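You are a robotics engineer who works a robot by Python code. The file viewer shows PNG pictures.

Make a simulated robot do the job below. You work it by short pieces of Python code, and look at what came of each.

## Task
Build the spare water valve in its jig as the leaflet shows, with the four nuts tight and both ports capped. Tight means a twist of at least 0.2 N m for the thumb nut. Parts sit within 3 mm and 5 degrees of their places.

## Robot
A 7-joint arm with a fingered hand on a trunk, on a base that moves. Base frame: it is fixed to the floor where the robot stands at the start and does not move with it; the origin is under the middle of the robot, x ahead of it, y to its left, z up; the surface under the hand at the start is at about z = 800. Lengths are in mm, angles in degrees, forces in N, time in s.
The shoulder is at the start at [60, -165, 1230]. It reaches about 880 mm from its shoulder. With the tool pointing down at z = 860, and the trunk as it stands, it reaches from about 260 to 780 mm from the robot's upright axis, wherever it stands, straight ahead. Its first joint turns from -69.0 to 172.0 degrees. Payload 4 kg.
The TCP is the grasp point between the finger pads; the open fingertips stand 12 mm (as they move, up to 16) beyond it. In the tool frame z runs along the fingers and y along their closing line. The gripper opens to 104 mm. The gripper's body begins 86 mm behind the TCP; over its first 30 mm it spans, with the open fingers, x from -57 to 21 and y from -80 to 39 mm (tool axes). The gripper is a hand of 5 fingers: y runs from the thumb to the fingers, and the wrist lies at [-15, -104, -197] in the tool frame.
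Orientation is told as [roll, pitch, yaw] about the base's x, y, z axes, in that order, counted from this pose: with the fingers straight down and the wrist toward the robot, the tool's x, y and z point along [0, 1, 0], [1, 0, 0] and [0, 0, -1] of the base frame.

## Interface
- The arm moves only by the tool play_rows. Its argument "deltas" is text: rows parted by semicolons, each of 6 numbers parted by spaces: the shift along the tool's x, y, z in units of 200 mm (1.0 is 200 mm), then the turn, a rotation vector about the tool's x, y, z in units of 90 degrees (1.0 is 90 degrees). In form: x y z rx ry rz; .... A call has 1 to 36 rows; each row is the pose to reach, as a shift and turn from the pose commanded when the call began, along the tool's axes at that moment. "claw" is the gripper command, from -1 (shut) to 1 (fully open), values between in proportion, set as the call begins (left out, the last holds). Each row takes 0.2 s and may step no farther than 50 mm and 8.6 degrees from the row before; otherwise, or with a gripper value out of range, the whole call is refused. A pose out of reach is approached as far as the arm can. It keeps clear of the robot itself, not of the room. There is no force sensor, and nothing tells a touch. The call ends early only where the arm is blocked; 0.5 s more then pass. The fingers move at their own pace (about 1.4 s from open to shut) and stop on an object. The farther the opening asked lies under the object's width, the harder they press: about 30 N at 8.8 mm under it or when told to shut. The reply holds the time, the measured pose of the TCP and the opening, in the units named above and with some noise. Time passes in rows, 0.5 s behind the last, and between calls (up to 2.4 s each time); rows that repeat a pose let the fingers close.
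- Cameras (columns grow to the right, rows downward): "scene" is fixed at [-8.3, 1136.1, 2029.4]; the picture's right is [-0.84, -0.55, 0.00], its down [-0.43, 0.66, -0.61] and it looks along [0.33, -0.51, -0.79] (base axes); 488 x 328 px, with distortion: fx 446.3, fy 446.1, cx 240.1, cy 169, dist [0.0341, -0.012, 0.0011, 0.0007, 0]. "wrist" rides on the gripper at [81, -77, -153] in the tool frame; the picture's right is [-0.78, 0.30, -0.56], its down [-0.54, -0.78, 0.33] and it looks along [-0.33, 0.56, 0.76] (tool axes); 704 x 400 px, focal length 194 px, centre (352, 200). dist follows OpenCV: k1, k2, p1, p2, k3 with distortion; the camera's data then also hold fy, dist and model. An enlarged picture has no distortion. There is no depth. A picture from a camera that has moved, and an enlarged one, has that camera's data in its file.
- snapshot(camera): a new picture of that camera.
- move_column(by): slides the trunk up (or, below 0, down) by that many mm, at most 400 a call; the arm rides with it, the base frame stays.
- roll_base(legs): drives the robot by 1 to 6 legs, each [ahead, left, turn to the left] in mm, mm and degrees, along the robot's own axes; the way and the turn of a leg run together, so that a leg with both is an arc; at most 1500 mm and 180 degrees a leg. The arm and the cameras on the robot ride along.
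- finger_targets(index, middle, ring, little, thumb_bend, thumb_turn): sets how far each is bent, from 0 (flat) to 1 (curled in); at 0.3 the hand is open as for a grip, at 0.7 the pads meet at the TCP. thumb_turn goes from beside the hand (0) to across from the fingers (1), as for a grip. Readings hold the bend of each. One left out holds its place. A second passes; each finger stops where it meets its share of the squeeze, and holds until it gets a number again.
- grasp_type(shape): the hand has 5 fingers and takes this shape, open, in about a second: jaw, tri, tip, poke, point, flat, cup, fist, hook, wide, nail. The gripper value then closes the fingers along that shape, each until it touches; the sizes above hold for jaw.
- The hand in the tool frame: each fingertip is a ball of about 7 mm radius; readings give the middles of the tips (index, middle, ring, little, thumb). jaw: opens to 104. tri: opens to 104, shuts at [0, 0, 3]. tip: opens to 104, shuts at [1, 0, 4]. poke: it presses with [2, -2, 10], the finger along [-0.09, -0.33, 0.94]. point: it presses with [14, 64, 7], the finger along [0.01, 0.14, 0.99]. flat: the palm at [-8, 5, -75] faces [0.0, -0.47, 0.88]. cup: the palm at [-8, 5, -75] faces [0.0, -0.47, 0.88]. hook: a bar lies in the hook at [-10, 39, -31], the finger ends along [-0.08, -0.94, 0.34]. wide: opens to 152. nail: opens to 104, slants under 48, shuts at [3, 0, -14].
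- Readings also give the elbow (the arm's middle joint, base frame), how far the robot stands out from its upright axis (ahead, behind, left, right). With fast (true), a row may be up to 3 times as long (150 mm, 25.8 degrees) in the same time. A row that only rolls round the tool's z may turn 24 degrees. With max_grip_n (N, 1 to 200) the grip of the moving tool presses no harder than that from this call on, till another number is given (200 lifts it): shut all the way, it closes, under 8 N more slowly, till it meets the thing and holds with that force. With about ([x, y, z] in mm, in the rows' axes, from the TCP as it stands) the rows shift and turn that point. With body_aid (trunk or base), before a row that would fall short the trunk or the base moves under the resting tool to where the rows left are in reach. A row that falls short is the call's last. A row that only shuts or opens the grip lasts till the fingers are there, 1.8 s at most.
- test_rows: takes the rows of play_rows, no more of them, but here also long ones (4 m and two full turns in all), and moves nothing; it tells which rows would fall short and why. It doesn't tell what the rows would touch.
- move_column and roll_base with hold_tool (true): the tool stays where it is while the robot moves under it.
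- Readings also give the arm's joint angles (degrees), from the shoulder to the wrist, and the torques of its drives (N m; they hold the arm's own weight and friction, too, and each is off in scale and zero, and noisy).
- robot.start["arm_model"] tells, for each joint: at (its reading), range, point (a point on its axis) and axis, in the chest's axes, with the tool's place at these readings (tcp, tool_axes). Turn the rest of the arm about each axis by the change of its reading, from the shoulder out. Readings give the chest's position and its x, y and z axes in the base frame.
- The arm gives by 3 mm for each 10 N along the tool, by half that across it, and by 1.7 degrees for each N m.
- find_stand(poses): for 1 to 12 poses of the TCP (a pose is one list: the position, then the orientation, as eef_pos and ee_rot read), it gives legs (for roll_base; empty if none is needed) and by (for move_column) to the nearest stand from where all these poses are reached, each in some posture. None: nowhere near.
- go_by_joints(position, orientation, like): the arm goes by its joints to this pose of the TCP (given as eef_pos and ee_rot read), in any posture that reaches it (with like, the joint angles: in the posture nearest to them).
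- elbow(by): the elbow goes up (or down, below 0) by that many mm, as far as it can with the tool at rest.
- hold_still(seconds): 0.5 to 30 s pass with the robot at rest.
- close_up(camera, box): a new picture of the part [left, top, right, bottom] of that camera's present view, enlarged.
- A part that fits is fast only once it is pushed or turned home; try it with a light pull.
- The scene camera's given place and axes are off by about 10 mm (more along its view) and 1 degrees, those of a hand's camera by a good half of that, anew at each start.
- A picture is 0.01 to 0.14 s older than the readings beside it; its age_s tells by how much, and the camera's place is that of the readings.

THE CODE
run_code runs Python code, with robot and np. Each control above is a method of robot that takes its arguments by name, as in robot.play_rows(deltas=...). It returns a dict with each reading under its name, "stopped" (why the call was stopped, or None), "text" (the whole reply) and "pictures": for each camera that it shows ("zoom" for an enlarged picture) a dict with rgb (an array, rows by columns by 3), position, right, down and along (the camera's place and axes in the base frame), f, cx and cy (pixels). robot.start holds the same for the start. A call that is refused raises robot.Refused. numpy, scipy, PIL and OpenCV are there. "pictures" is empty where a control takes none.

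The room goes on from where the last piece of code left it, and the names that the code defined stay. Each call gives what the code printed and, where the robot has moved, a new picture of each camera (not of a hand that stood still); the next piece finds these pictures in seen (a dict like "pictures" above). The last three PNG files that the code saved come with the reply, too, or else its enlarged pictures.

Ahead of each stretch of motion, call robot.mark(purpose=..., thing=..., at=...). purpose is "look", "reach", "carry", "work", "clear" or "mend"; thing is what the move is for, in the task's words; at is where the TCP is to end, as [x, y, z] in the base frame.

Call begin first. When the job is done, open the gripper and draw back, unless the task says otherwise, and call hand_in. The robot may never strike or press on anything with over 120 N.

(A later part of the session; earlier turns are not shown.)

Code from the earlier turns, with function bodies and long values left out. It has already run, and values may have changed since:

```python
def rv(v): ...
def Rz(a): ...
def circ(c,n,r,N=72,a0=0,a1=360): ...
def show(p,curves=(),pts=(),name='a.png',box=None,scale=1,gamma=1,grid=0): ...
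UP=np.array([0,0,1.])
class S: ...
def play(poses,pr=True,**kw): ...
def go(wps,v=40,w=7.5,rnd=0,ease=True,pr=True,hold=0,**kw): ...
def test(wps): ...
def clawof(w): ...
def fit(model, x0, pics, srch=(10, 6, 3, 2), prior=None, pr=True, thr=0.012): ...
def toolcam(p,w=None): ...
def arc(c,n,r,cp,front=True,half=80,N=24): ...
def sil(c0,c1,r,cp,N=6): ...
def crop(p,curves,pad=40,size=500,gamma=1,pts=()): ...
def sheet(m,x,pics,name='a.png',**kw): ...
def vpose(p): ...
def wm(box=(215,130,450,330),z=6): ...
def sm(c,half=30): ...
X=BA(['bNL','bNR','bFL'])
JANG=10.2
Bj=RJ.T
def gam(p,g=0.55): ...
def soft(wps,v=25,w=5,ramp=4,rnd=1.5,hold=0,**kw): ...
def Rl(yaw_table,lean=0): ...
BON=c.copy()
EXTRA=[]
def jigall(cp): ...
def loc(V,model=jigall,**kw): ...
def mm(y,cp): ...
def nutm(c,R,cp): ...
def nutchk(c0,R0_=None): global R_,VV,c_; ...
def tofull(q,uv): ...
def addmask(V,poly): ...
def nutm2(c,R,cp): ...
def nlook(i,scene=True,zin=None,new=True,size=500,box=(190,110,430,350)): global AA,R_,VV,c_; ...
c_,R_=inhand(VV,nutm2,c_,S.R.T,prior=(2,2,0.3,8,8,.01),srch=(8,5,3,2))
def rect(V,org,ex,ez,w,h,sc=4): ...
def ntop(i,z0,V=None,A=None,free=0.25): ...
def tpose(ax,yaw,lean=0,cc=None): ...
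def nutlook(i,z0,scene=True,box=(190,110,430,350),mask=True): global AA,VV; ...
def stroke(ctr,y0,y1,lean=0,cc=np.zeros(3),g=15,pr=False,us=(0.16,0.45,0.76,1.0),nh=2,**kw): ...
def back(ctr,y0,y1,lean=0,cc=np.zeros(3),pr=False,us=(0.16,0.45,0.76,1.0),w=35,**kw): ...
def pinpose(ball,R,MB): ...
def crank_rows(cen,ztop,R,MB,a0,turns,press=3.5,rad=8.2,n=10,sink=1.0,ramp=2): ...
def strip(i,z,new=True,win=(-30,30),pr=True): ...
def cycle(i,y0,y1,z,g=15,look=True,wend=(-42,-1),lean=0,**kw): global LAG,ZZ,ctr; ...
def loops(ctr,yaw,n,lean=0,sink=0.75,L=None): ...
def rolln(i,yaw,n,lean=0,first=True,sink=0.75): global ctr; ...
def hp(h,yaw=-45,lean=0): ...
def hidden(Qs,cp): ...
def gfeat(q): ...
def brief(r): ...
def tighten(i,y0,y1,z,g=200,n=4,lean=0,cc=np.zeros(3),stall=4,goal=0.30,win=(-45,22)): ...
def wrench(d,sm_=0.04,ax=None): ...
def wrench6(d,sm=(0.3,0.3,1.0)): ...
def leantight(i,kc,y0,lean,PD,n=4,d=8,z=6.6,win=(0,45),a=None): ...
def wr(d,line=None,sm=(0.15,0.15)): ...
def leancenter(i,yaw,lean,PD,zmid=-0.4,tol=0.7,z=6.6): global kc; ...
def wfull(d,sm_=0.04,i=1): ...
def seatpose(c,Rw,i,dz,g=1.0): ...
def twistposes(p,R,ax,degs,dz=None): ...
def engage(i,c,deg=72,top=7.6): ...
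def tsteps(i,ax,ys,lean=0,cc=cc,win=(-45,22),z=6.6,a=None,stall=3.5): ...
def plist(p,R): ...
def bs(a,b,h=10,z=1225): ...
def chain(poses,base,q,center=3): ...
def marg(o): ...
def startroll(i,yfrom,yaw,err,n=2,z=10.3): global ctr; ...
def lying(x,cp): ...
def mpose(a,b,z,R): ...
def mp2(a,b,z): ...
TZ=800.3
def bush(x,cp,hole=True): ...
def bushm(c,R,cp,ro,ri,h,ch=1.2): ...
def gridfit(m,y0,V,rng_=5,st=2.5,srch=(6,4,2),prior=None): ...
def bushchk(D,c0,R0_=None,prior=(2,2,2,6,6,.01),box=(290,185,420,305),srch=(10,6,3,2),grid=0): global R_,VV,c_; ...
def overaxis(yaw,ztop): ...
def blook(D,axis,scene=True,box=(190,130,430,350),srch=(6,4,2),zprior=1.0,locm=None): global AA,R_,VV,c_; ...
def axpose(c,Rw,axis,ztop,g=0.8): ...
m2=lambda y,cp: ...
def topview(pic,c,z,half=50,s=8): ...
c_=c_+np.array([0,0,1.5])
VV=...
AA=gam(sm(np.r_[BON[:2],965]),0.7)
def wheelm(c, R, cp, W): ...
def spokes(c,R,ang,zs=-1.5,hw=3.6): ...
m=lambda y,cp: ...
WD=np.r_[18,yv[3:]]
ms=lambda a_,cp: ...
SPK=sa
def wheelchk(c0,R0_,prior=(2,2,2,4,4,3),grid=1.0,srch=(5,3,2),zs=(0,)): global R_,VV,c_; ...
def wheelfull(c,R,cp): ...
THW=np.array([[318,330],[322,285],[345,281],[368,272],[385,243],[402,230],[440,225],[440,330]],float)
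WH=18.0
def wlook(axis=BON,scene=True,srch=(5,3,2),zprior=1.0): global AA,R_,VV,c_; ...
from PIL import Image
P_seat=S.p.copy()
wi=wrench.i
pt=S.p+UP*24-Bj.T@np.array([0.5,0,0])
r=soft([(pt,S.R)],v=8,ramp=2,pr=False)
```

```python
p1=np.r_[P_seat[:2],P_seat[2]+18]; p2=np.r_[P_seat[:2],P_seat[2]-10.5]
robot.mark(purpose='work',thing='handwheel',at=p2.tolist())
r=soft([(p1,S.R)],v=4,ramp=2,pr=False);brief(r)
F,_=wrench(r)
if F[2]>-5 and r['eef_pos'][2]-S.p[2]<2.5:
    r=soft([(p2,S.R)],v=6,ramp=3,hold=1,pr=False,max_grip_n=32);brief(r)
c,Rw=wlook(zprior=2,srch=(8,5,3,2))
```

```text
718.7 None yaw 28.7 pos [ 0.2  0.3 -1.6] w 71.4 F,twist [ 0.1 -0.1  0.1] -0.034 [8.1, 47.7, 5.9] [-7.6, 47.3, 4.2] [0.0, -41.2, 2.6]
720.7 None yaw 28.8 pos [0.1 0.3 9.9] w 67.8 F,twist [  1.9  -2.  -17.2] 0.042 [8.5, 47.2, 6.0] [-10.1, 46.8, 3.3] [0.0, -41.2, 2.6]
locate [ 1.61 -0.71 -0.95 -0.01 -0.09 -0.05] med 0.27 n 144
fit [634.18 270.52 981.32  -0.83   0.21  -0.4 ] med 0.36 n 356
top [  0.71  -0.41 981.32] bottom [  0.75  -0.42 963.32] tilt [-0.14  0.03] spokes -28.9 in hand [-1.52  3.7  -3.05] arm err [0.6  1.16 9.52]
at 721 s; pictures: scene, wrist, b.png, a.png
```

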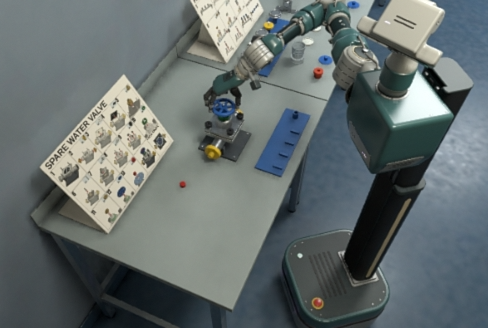

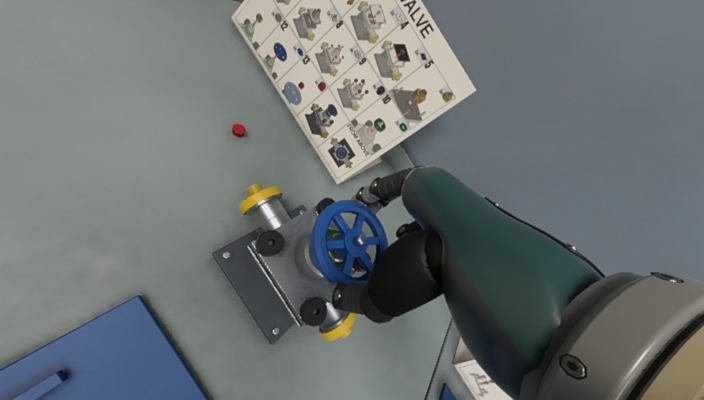

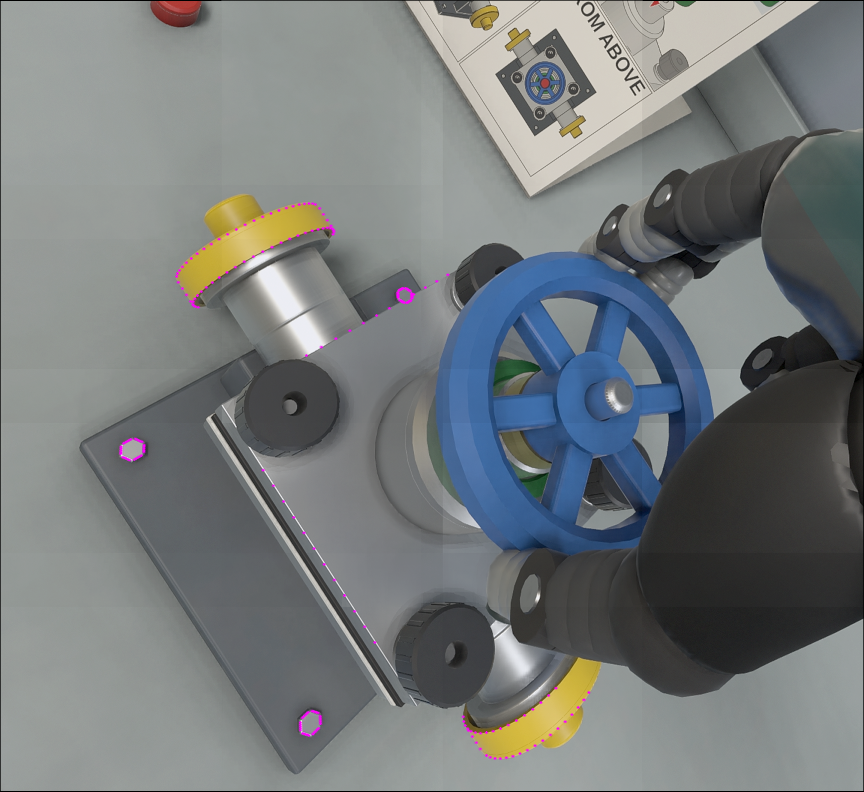

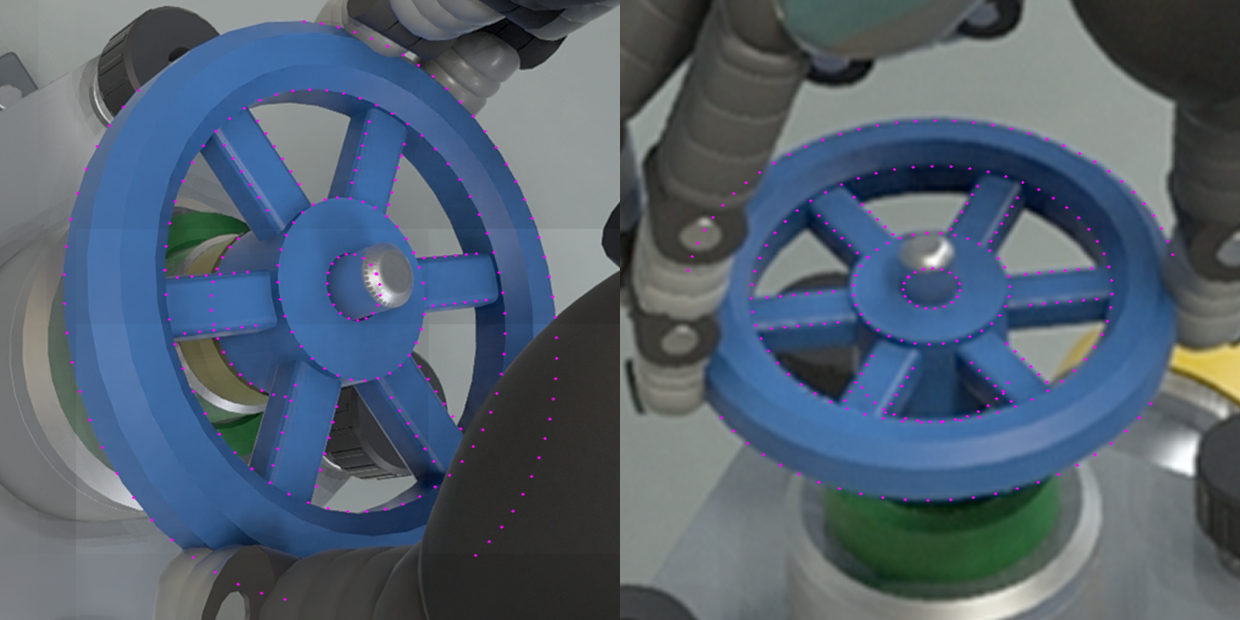

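```python
p3=np.r_[P_seat[:2],983.0]
robot.mark(purpose='work',thing='handwheel',at=p3.tolist())
r=soft([(p3,S.R)],v=4,ramp=2,hold=1,pr=False);brief(r)
c,Rw=wlook(zprior=3,srch=(10,6,3,2))
print(r['eef_pos'])
```

```text
722.3 None yaw 28.7 pos [-0.3 -0.3 -1.5] w 67.4 F,twist [-2.  -1.   2.7] 0.005 [8.5, 47.2, 6.0] [-10.1, 46.8, 3.3] [1.3, -40.7, 2.8]
locate [ 1.52  0.72  0.38  0.02 -0.11  0.03] med 0.25 n 144
fit [634.38 270.   983.3    0.91   0.46  -0.71] med 0.37 n 348
top [  0.81  -0.96 983.3 ] bottom [  0.54  -0.77 965.3 ] tilt [ 0.86 -0.61] spokes -29.8 in hand [-0.93  3.68 -1.93] arm err [ 0.94  0.11 -1.67]
[629.8, 267.8, 981.5]
at 722 s; pictures: scene, wrist, b.png, a.png
```

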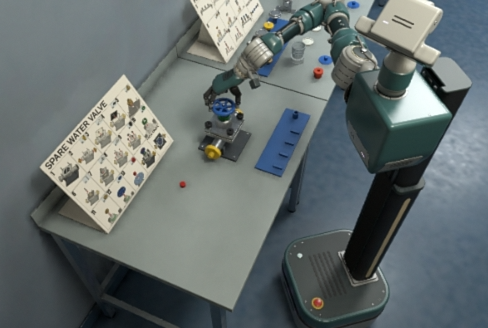

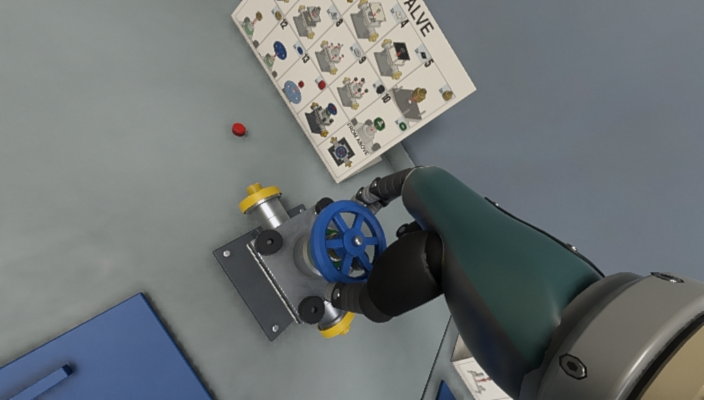

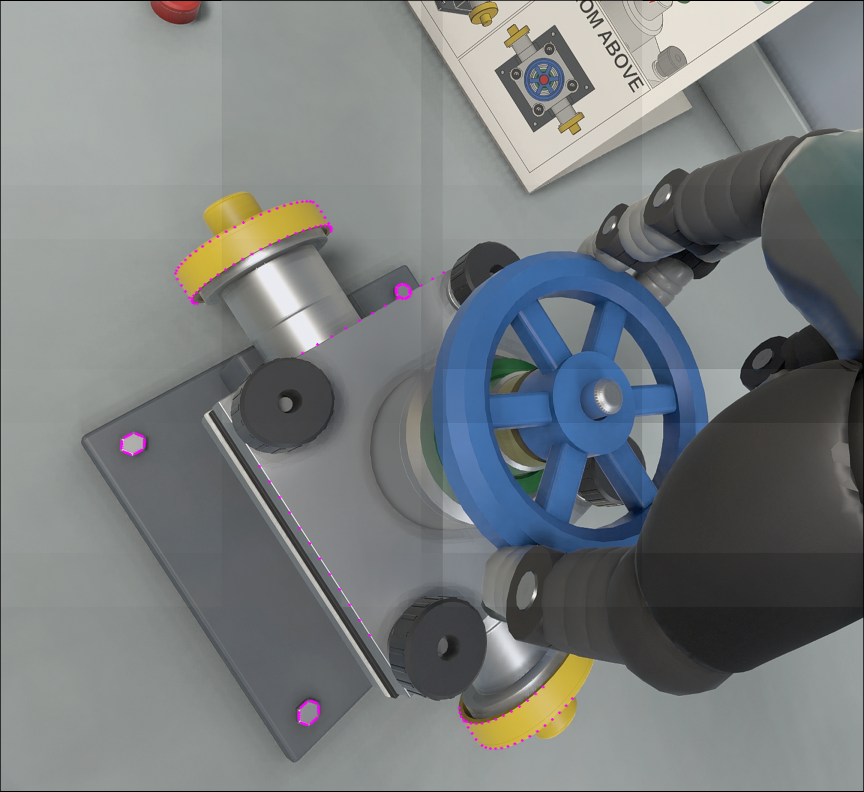

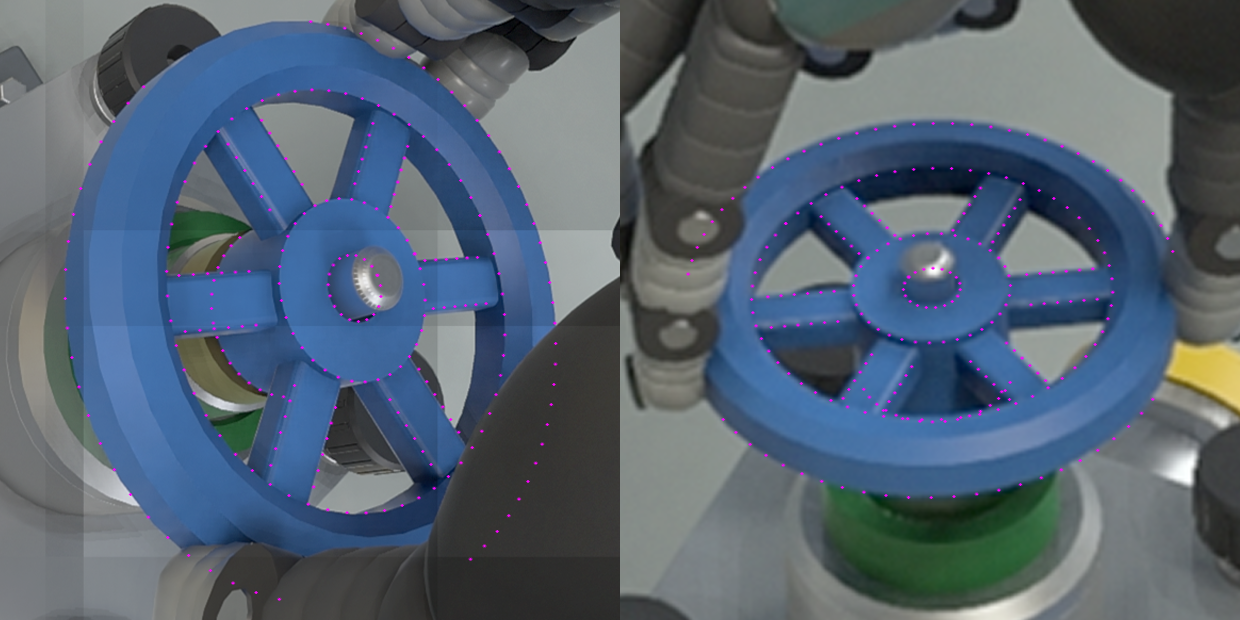

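```python
print(WD,WH,SPK)
p4=np.r_[P_seat[:2],976.5]
robot.mark(purpose='carry',thing='handwheel',at=p4.tolist())
r=soft([(p4,S.R)],v=3,ramp=2,pr=False);brief(r)
c,Rw=wlook(zprior=3,srch=(10,6,3,2))
WC,WR=c.copy(),Rw.copy()
Rc=Rl(30);pc=np.r_[X['red'][:2],TZ+12.5]
print(test([(S.p+UP*50,S.R),(pc+UP*220,Rc),(pc+UP*30,Rc),(pc,Rc)]) )
```

```text
[18.   12.94 40.72 -1.01 -7.89 29.77 36.5   0.3 ] 18.0 [ 6.1  -2.27  3.62]
723.7 None yaw 28.7 pos [-0.6  0.1  1.8] w 67.4 F,twist [-0.8 -0.8 -4.7] -0.011 [8.5, 47.4, 6.4] [-8.5, 46.7, 3.1] [-0.6, -40.5, 3.0]
locate [ 0.61  0.06 -0.28 -0.01 -0.03  0.05] med 0.25 n 123
fit [634.09 270.4  981.33  -0.63  -0.44   1.87] med 0.38 n 329
top [  0.6   -0.52 981.33] bottom [  0.56  -0.52 963.32] tilt [0.13 0.01] spokes -27.9 in hand [-1.59  3.75 -2.37] arm err [0.37 1.09 2.38]
every row is in reach

None
at 724 s; pictures: scene, wrist, b.png, a.png
```

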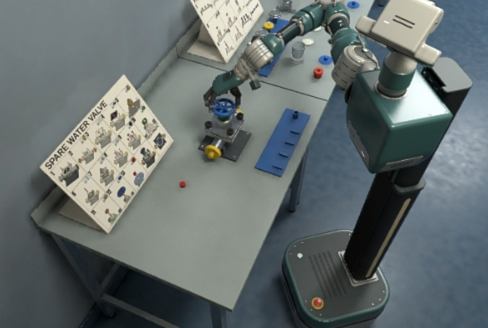

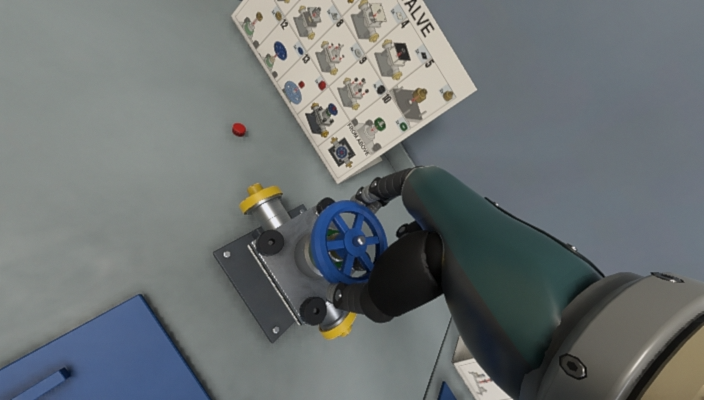

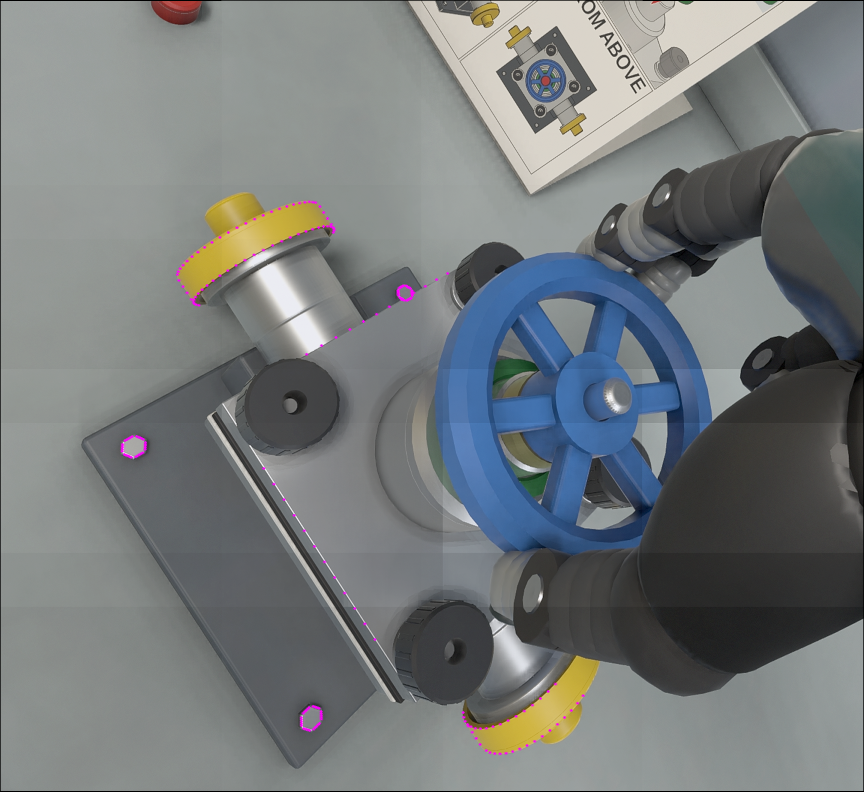

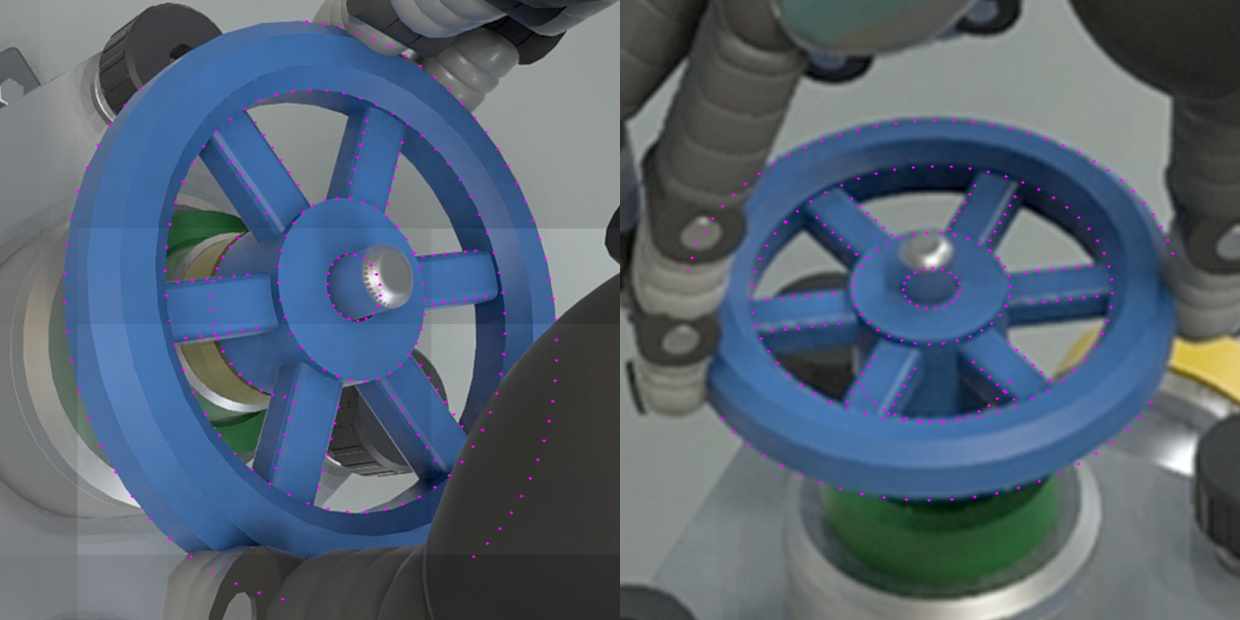

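```python
ax=np.r_[WC[:2],S.p[2]];dR=Rz(-1.8)
p5=ax+dR@(S.p-ax)+UP*1.5;R5=dR@S.R
robot.mark(purpose='work',thing='handwheel',at=p5.tolist())
play([(p5,R5)],pr=False)
robot.mark(purpose='clear',thing='handwheel',at=(p5+UP*45).tolist())
r=play([(S.p,S.R)]*3,pr=False,claw=1.0);brief(r)
def wworld(c0,Rw0,box=(190,130,430,350),srch=(6,4,2),occ=True):
    global VV,AA
    VV=gam(wm(box),0.7)
    EXTRA.append((c0[:2],44,c0[2]-9,c0[2]+1));cv=loc(VV,lambda cp:jigall(cp)[:4]+jigall(cp)[5:]);EXTRA.pop();show(VV,cv,name='b.png',scale=0.6)
    AA=gam(sm(c0),0.7)
    m=lambda x,cp:wheelfull(x[:3],rv(x[3:6])@Rw0,cp)
    x=fit(m,np.r_[c0,0,0,0],[VV,AA],srch=srch,prior=(1,1,1,3,3,3));c=x[:3];Rw=rv(x[3:6])@Rw0
    sheet(m,x,[VV,AA],'a.png',size=620,pad=20)
    print('top',Bj@(c-np.r_[BON[:2],0]),'tilt',np.degrees(Bj@Rw[:,2])[:2],'spokes',round(np.degrees(np.arctan2(Rw[1,0],Rw[0,0]))+SPK[0]-JANG,1));return c,Rw
WC,WR=wworld(WC,Rz(-1.8)@WR)
```

```text
729.9 None yaw 26.9 pos [-0.4  1.1 -1.3] w 96.8 F,twist [0.1 0.1 0.1] -0.026 [7.5, 58.1, 2.6] [-8.6, 59.0, 3.9] [-0.4, -59.8, 1.2]
locate [ 0.84 -0.07 -0.27  0.   -0.07 -0.05] med 0.24 n 122
fit [633.31 269.89 981.31   0.02  -0.17  -0.31] med 0.4 n 345
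top [ -0.26  -0.88 981.31] tilt [-0.04  0.02] spokes -30.0
at 735 s; pictures: scene, wrist, b.png, a.png
```

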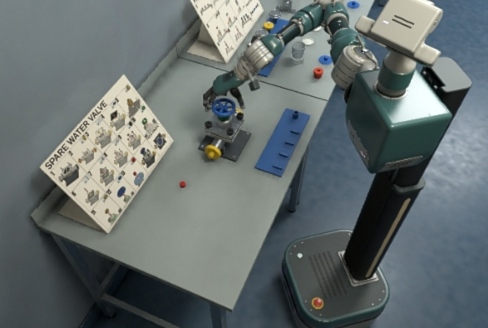

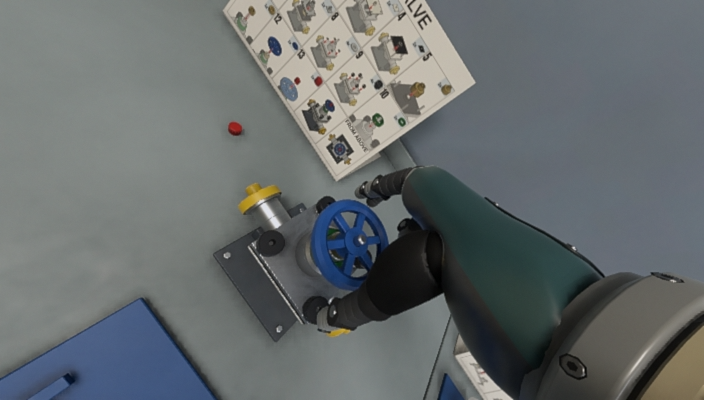

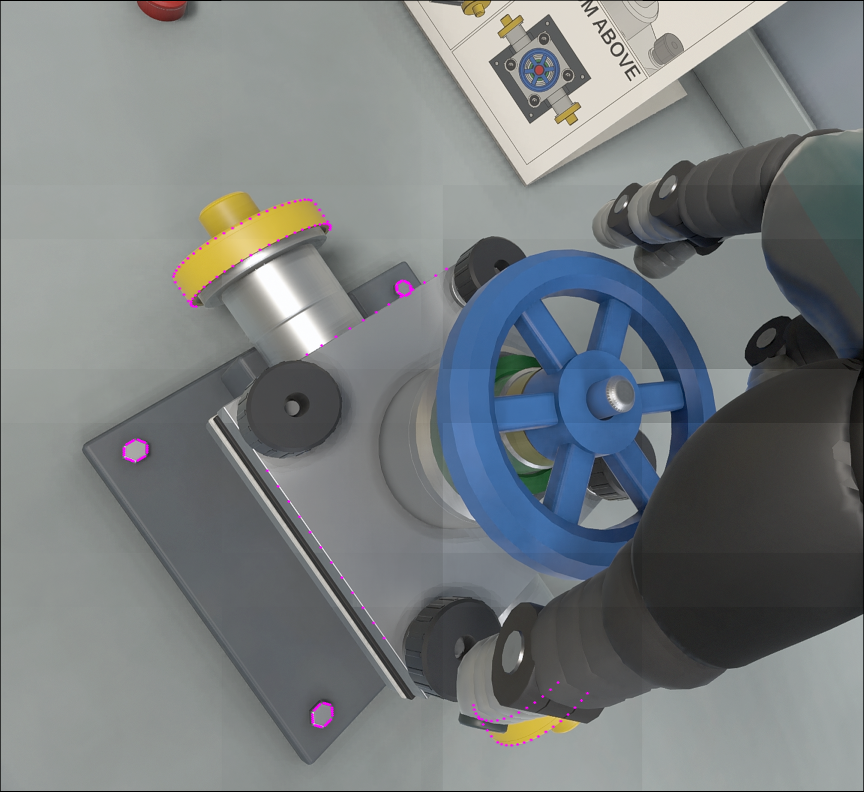

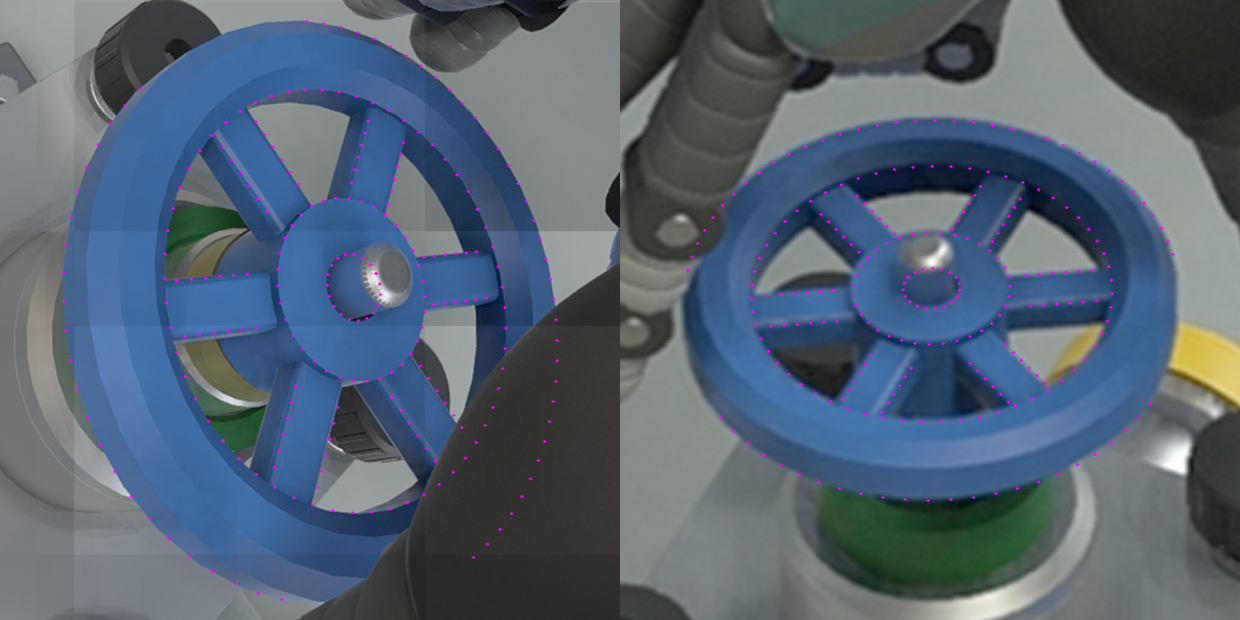

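```python
def stemtip(x,cp):
    c=np.array(x[:3]);return [circ(c,UP,x[3],24),arc(c-UP*x[5],UP,x[4],cp,True,80,16)]+sil(c-UP*(x[5]+0.5),c-UP*7,x[4],cp,5)
x=fit(stemtip,[BON[0],BON[1],989.3,2.9,4.5,1.6],[VV,AA],srch=(4,3,2),prior=(1,1,1,.5,.3,.5));STEMTIP=x.copy()
sheet(stemtip,x,[VV,AA],'a.png',size=560,pad=30)
print(Bj@(x[:3]-np.r_[BON[:2],0]))
Vr=gam(wm((205,100,265,158)),0.8);Vr['st']=VV['st']
print({k:(v if k!='rgb' else v.shape) for k,v in VV.items()})
Ar=gam(sm(X['red']),0.8)
mr=lambda x,cp:bush(x,cp,False)
x=fit(mr,[X['red'][0],X['red'][1],12.5,10],[Vr,Ar],srch=(12,8,4,2),prior=(3,3,1,1));sheet(mr,x,[Vr,Ar],'b.png',size=560,pad=30);RED=x.copy()
```

```text
fit [633.03 270.27 990.12   3.07   4.41   1.58] med 0.28 n 47
[ -0.47  -0.46 990.12]
{'position': array([ 516.5,  287.2, 1128.6]), 'right': array([ 0.7 , -0.44,  0.57]), 'down': array([-0.29, -0.9 , -0.34]), 'along': array([ 0.66,  0.07, -0.75]), 'f': 1165.8000000000002, 'cx': 972.0, 'cy': 420.0, 'rgb': (1320, 1440, 3), 'st': 394, 'g': array([[[0.  , 0.  , 0.  ],
        [0.01, 0.01, 0.01],
        [0.01, 0.01, 0.01],
        ...,
        [0.01, 0.01, 0.01],
        [0.01, 0.01, 0.01],
        [0.  , 0.  , 0.  ]],

       [[0.04, 0.04, 0.04],
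        [0.12, 0.12, 0.12],
        [0.15, 0.16, 0.16],
        ...,
        [0.12, 0.13, 0.13],
        [0.09, 0.1 , 0.1 ],
        [0.03, 0.04, 0.04]],

       [[0.13, 0.13, 0.13],
        [0.35, 0.36, 0.36],
        [0.46, 0.47, 0.47],
        ...,
        [0.36, 0.39, 0.4 ],
        [0.28, 0.3 , 0.31],
        [0.1 , 0.11, 0.11]],

       ...,

       [[0.12, 0.12, 0.12],
        [0.32, 0.33, 0.34],
        [0.42, 0.43, 0.44],
        ...,
        [0.46, 0.48, 0.48],
        [0.35, 0.37, 0.37],
        [0.13, 0.13, 0.13]],

       [[0.04, 0.04, 0.04],
        [0.11, 0.11, 0.11],
        [0.14, 0.15, 0.15],
        ...,
        [0.15, 0.16, 0.16],
        [0.12, 0.12, 0.12],
        [0.04, 0.05, 0.04]],

       [[0.  , 0.  , 0.  ],
        [0.01, 0.01, 0.01],
        [0.01, 0.01, 0.01],
        ...,
        [0.01, 0.01, 0.01],
        [0.01, 0.01, 0.01],
        [0.  , 0.  , 0.  ]]], shape=(1320, 1440, 3), dtype=float32)}
fit [638.66 510.97  11.64  10.02] med 0.24 n 106
at 737 s; pictures: a.png, b.png
```

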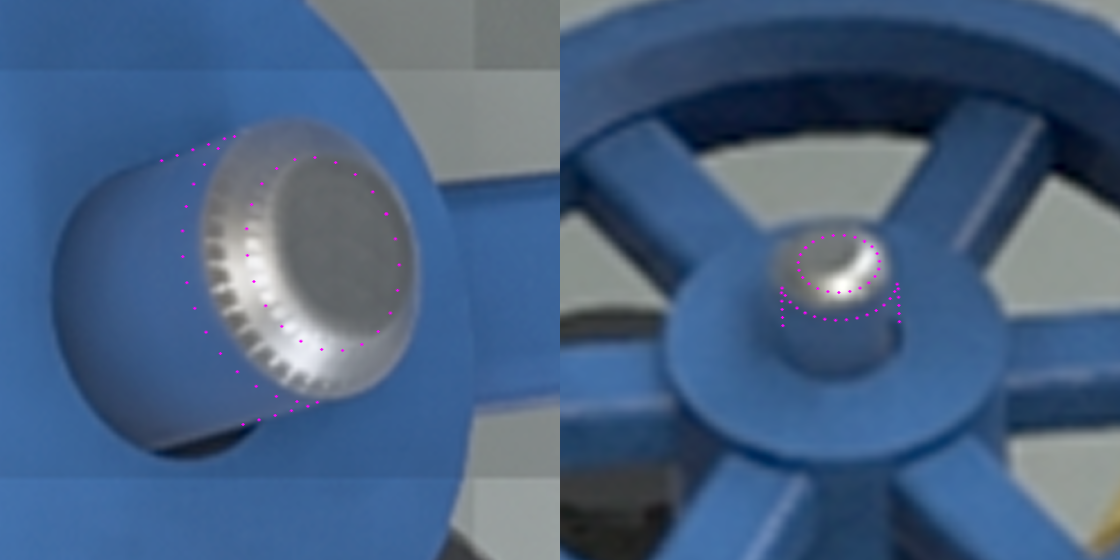

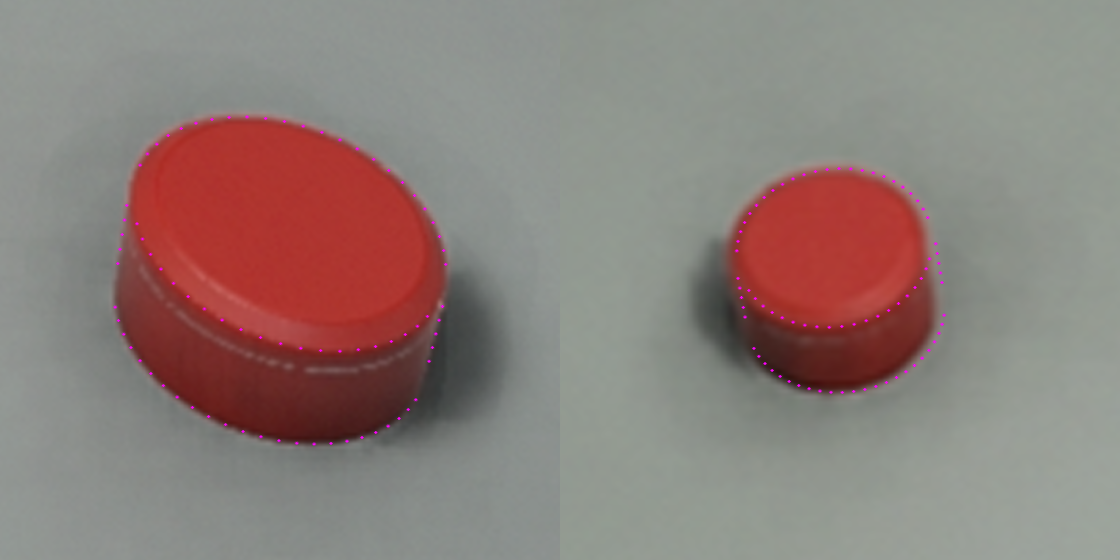

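```python
x=fit(stemtip,[633.0,270.3,991.4,2.7,4.5,1.8],[VV,AA],srch=(3,2,2),prior=(1,1,1,.5,.3,.5));STEMTIP=x.copy()
sheet(stemtip,x,[VV,AA],'a.png',size=560,pad=30)
print(Bj@(x[:3]-np.r_[BON[:2],0]))
def capm(c,R,cp,ro=10,h=13,ch=1.5):
    ez=R[:,2];b=c-ez*h
    return [circ(c,ez,ro-ch,32),arc(c-ez*ch,ez,ro,cp,True,85,24),arc(b,ez,ro,cp,True,75,24)]+sil(c-ez*(ch+0.5),b+ez*0.5,ro,cp,5)
mr=lambda x,cp:capm(np.r_[x[:2],TZ+x[2]],np.eye(3),cp,x[3],x[2],x[4])
x=fit(mr,[RED[0],RED[1],13,10,1.5],[Vr],srch=(4,3,2),prior=(3,3,1,1,.5));sheet(mr,x,[Vr,Ar],'b.png',size=560,pad=30)
x=fit(mr,[RED[0],RED[1],13,10,1.5],[Ar],srch=(4,3,2),prior=(3,3,1,1,.5))
```

```text
fit [632.93 270.3  991.33   2.85   4.44   1.68] med 0.19 n 72
[ -0.56  -0.41 991.33]
fit [638.71 511.06  12.97   9.98   1.49] med 0.08 n 64
fit [639.2  511.52  11.52   9.8    0.  ] med 0.09 n 80
at 737 s; pictures: a.png, b.png
```

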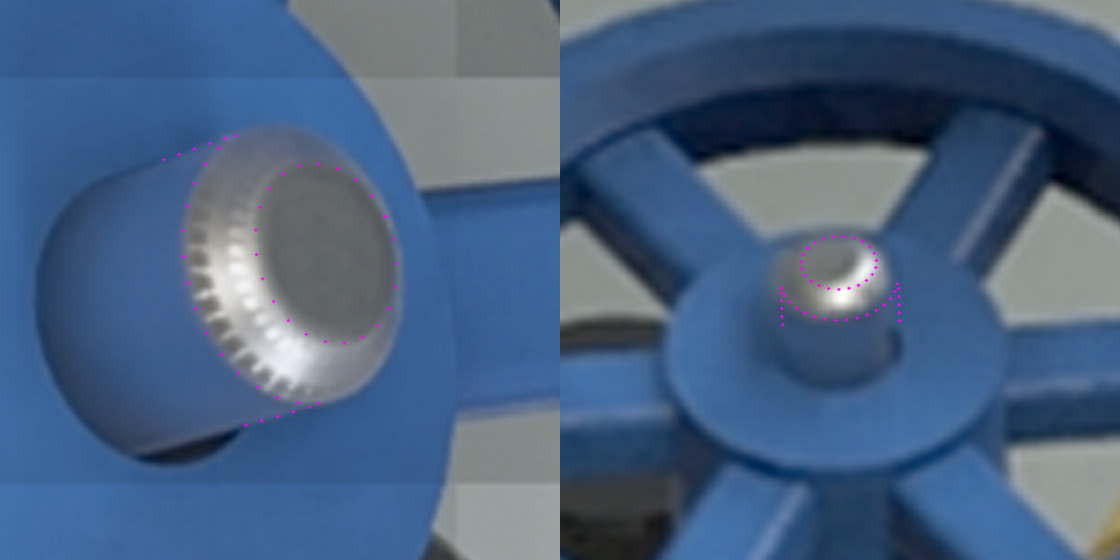

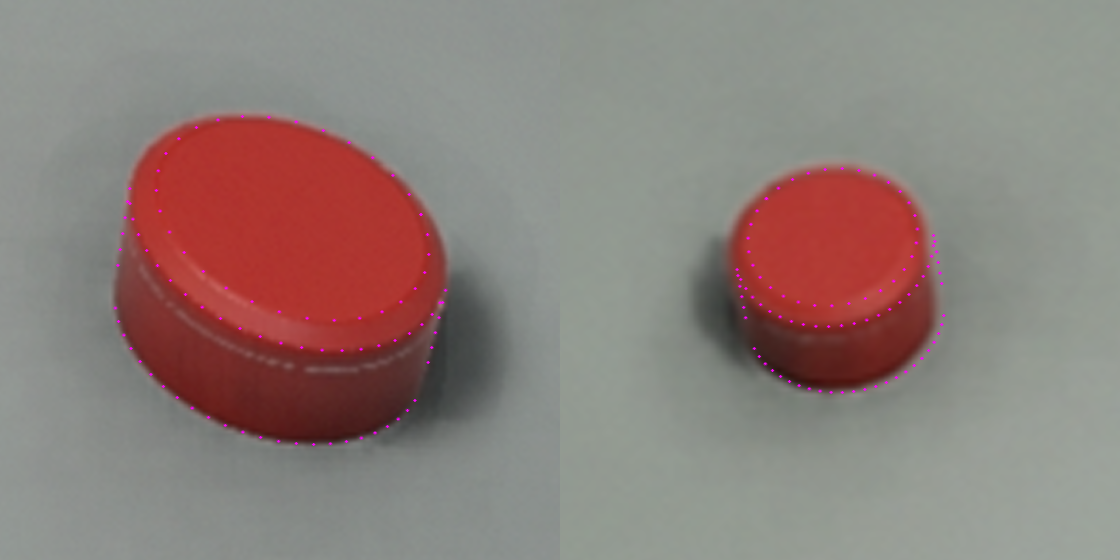

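```python
RED=np.array([638.71,511.06,TZ+13]);Rc=Rl(30)
pg=np.r_[RED[:2],TZ+12.5]-Rc@np.array([-0.3,0.8,0])
w1=S.p+UP*44;w2=np.r_[S.p[:2]*0.8+pg[:2]*0.2,1025]
robot.mark(purpose='clear',thing='handwheel',at=w2.tolist())
r=go([(w1,S.R),(w2,Rc)],v=28,rnd=0.7,pr=False);brief(r)
robot.mark(purpose='reach',thing='red cap',at=pg.tolist())
w3=np.r_[w2[:2]*0.35+pg[:2]*0.65,990]
r=go([(w3,Rc),(pg+UP*70,Rc),(pg+UP*26,Rc)],v=42,rnd=1.2,pr=False,claw=clawof(40),max_grip_n=200);brief(r)
VV=gam(wm((280,170,420,310)),0.8);Ar=gam(sm(RED),0.8)
mr=lambda x,cp:capm(np.r_[x[:2],TZ+x[2]],np.eye(3),cp,10,13,1.5)
x=fit(mr,[RED[0],RED[1],13],[VV],srch=(16,10,6,3,2),prior=(3,3,.5));sheet(mr,x,[VV,Ar],'a.png',size=620,pad=90)
p,R=vpose(VV);print('cap in tool',R.T@(np.r_[x[:2],TZ+x[2]]-p),'arm err',p-S.p)
```

```text
738.7 None yaw 30.0 pos [-1.2  1.6 -1.8] w 96.8 F,twist [-0.7 -0.3  0.9] -0.001 [7.5, 58.1, 2.6] [-8.6, 59.0, 3.9] [-0.4, -59.8, 1.2]
740.9 None yaw 30.0 pos [-3.1  1.5 -3.4] w 39.0 F,twist [-0.5 -0.   1. ] 0.043 [8.0, 26.8, 3.1] [-9.8, 27.2, 3.3] [-0.1, -28.0, 3.3]
fit [637.02 511.43  12.93] med 0.22 n 71
cap in tool [-2.52  1.18 22.2 ] arm err [-3.35  1.86 -3.36]
at 741 s; pictures: scene, wrist, a.png
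```

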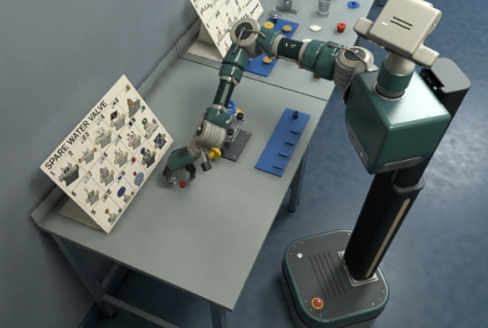

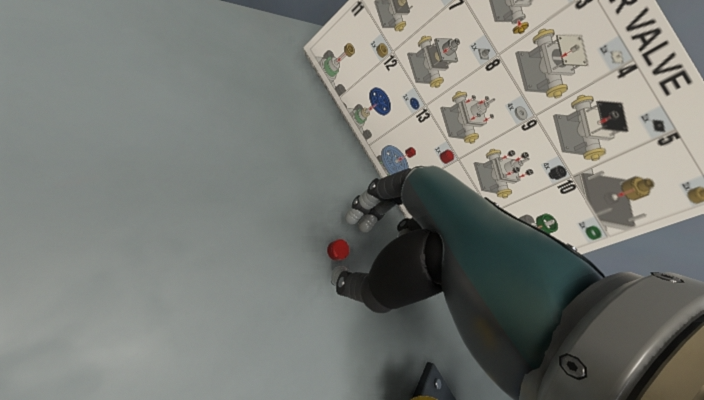

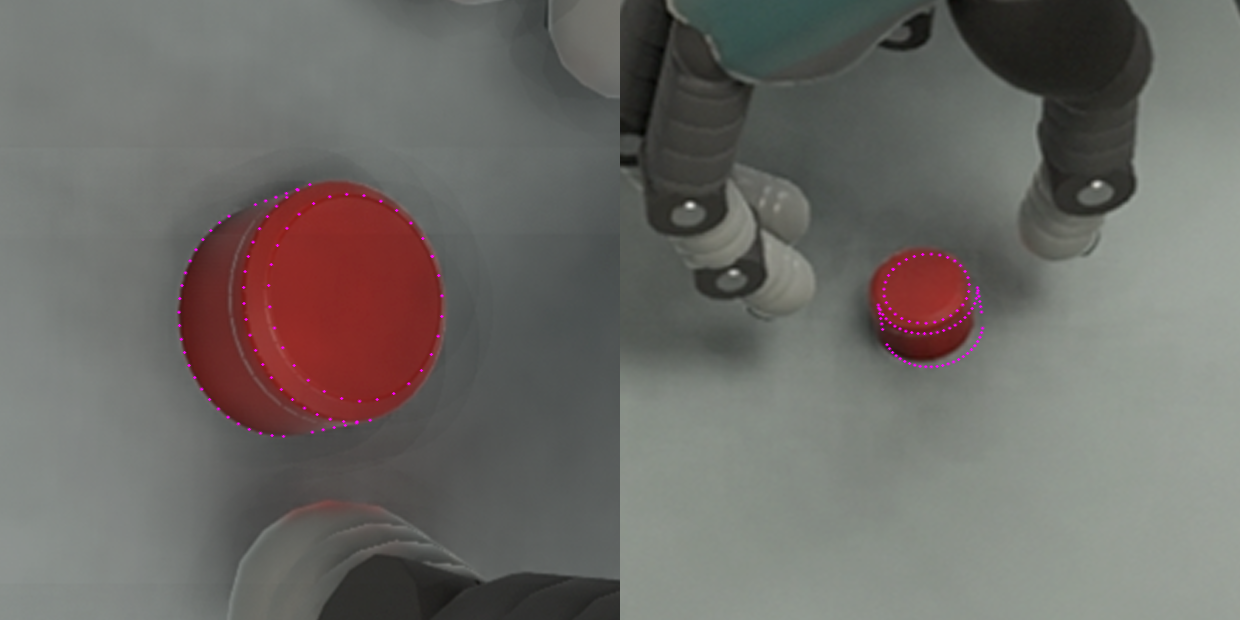

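```python
REDW=np.r_[x[:2],TZ+13]
pg=np.r_[REDW[:2],TZ+12.6]-Rc@np.array([-0.6,0.3,0])-np.array([-1.8,0.9,-2.0])
robot.mark(purpose='reach',thing='red cap',at=pg.tolist())
r=soft([(pg,Rc)],v=8,ramp=2,pr=False);brief(r)
VV=gam(wm((280,170,420,310)),0.8);Ar=gam(sm(RED),0.8)
x=fit(mr,[REDW[0],REDW[1],13],[VV],srch=(16,10,6,3,2),prior=(3,3,.5));sheet(mr,x,[VV,Ar],'a.png',size=620,pad=90)
p,R=vpose(VV);print('cap in tool',R.T@(np.r_[x[:2],TZ+x[2]]-p),'arm err',p-S.p)
```

```text
742.4 None yaw 30.1 pos [-2.1 -0.7 -0.4] w 39.0 F,twist [ 0.1  0.3 -0.2] 0.03 [8.0, 26.8, 3.1] [-9.8, 27.2, 3.3] [-0.1, -28.0, 3.3]
fit [639.02 511.43  12.29] med 0.25 n 66
cap in tool [-0.6   1.28  0.34] arm err [-0.55  0.26 -1.96]
at 742 s; pictures: scene, wrist, a.png
```

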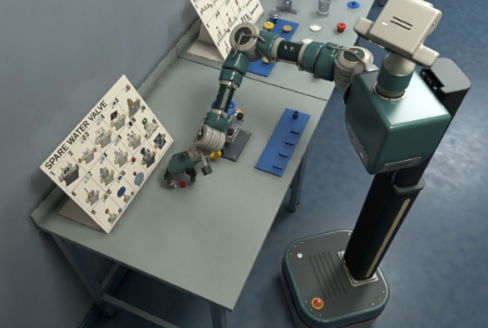

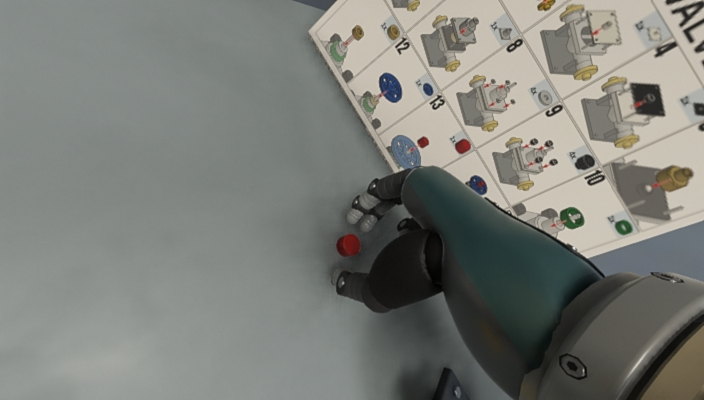

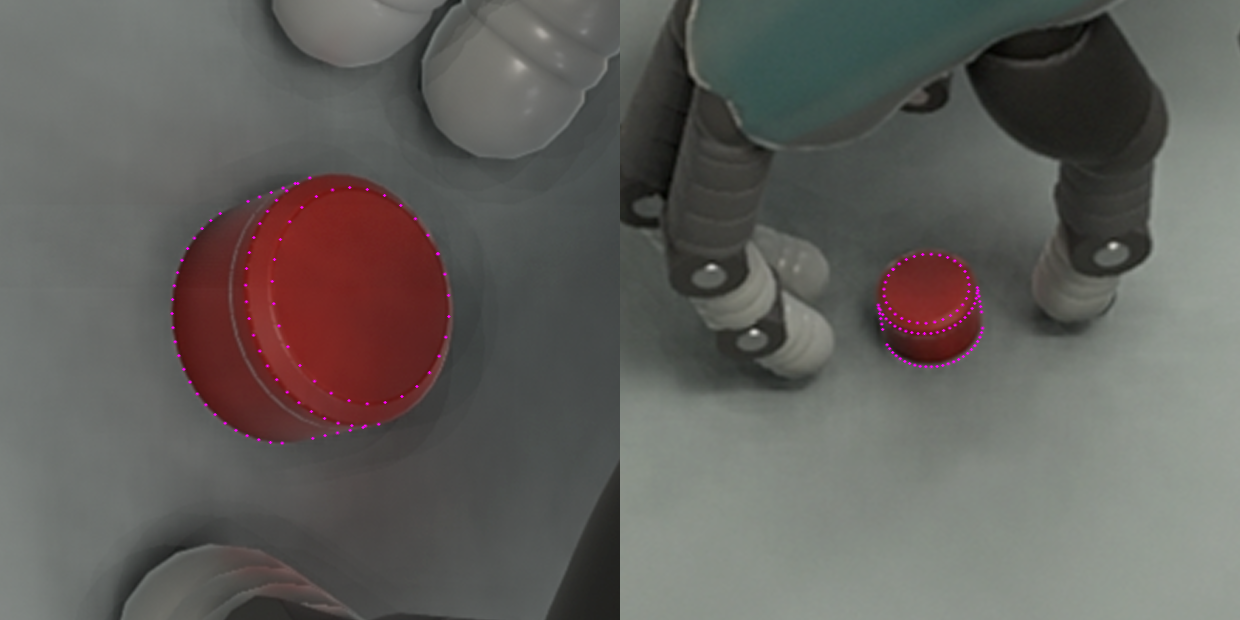

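```python
pg2=S.p-UP*1.4+S.R@np.array([0,0.6,0])
robot.mark(purpose='reach',thing='red cap',at=pg2.tolist())
r=play([(pg2,S.R)]*7,pr=False,claw=-1,max_grip_n=12);brief(r)
CAP=(10,13,1.5)
def capchk(c0,R0_=None,prior=(2,2,2,6,6,.01),box=(300,195,400,295),srch=(10,6,3,2)):
    global c_,R_,VV
    VV=gam(wm(box),0.75);R0_=S.R.T if R0_ is None else R0_
    T=toolcam(VV);m=lambda x,cp:capm(x[:3],rv(x[3:6])@R0_,cp,*CAP)
    x=fit(m,np.r_[c0,0,0,0],[T],srch=srch,prior=prior,pr=False);c_,R_=x[:3],rv(x[3:6])@R0_
    print('in hand',c_,'tilt',np.degrees(Bj@S.R@R_[:,2])[:2],round(fit.med,2),fit.n)
    Image.fromarray(crop(T,m(x,T['position']),size=700,pad=80,gamma=0.85)).save('a.png')
capchk(np.array([-0.6,0.3,-0.7]))
Image.fromarray(gam(sm(RED),0.8)['rgb']).save('b.png')
```

```text
744.3 None yaw 30.1 pos [-1.2  0.7 -1.5] w 10.3 F,twist [ 0.3 -0.1 -1.7] 0.016 [9.3, 11.4, 4.4] [-8.6, 12.4, 3.5] [-0.2, -13.5, 3.0]
in hand [ 0.87 -0.04 -3.68] tilt [-5.93  5.1 ] 0.27 43
at 744 s; pictures: scene, wrist, a.png, b.png
```

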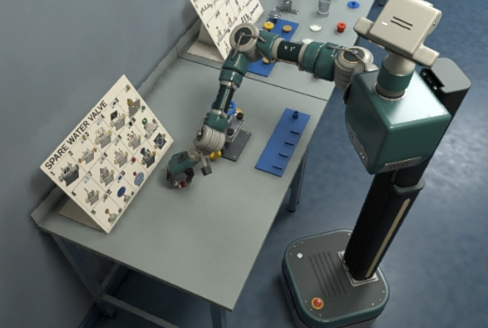

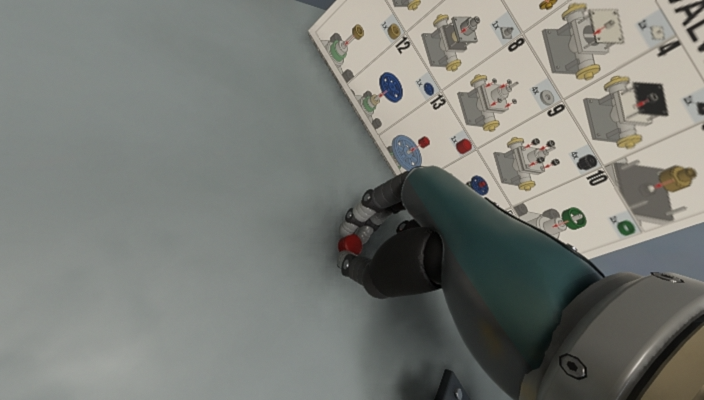

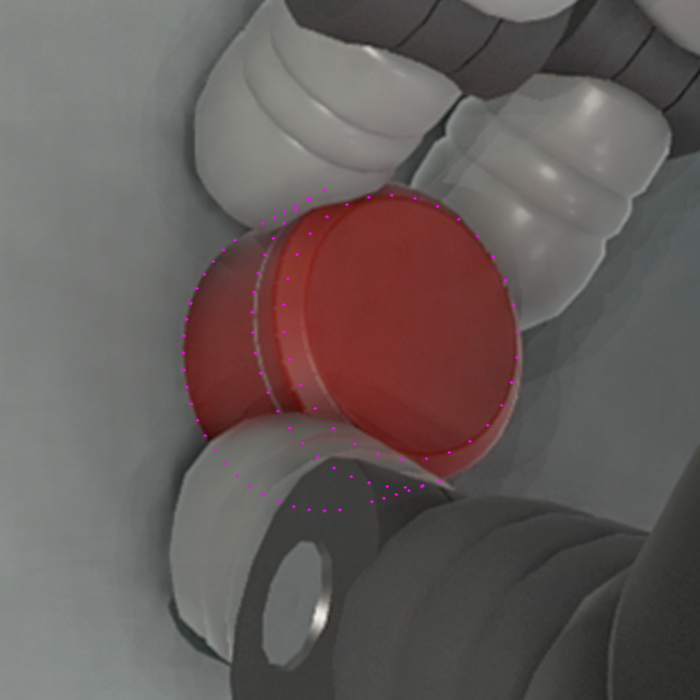

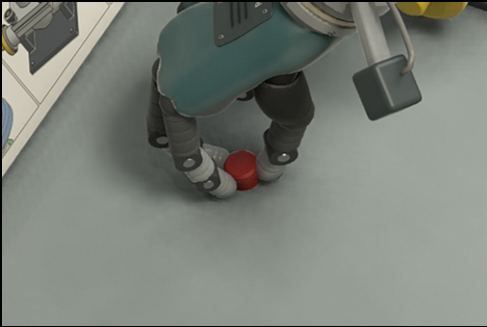

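```python
print(THW if len(str(THW))<600 else type(THW))
AA=gam(sm(RED),0.8)
x=fit(mr,[639,511.4,13],[VV],srch=(8,5,3,2),prior=(3,3,.5));sheet(mr,x,[VV,AA],'a.png',size=620,pad=50)
p,R=vpose(VV);print('cap in tool',R.T@(np.r_[x[:2],TZ+x[2]]-p),'arm err',p-S.p)
```

```text
[[318. 330.]
 [322. 285.]
 [345. 281.]
 [368. 272.]
 [385. 243.]
 [402. 230.]
 [440. 225.]
 [440. 330.]]
fit [639.5  511.23  13.07] med 0.38 n 45
cap in tool [-1.19  1.47 -1.54] arm err [-1.06  0.   -1.67]
at 744 s; pictures: a.png
```

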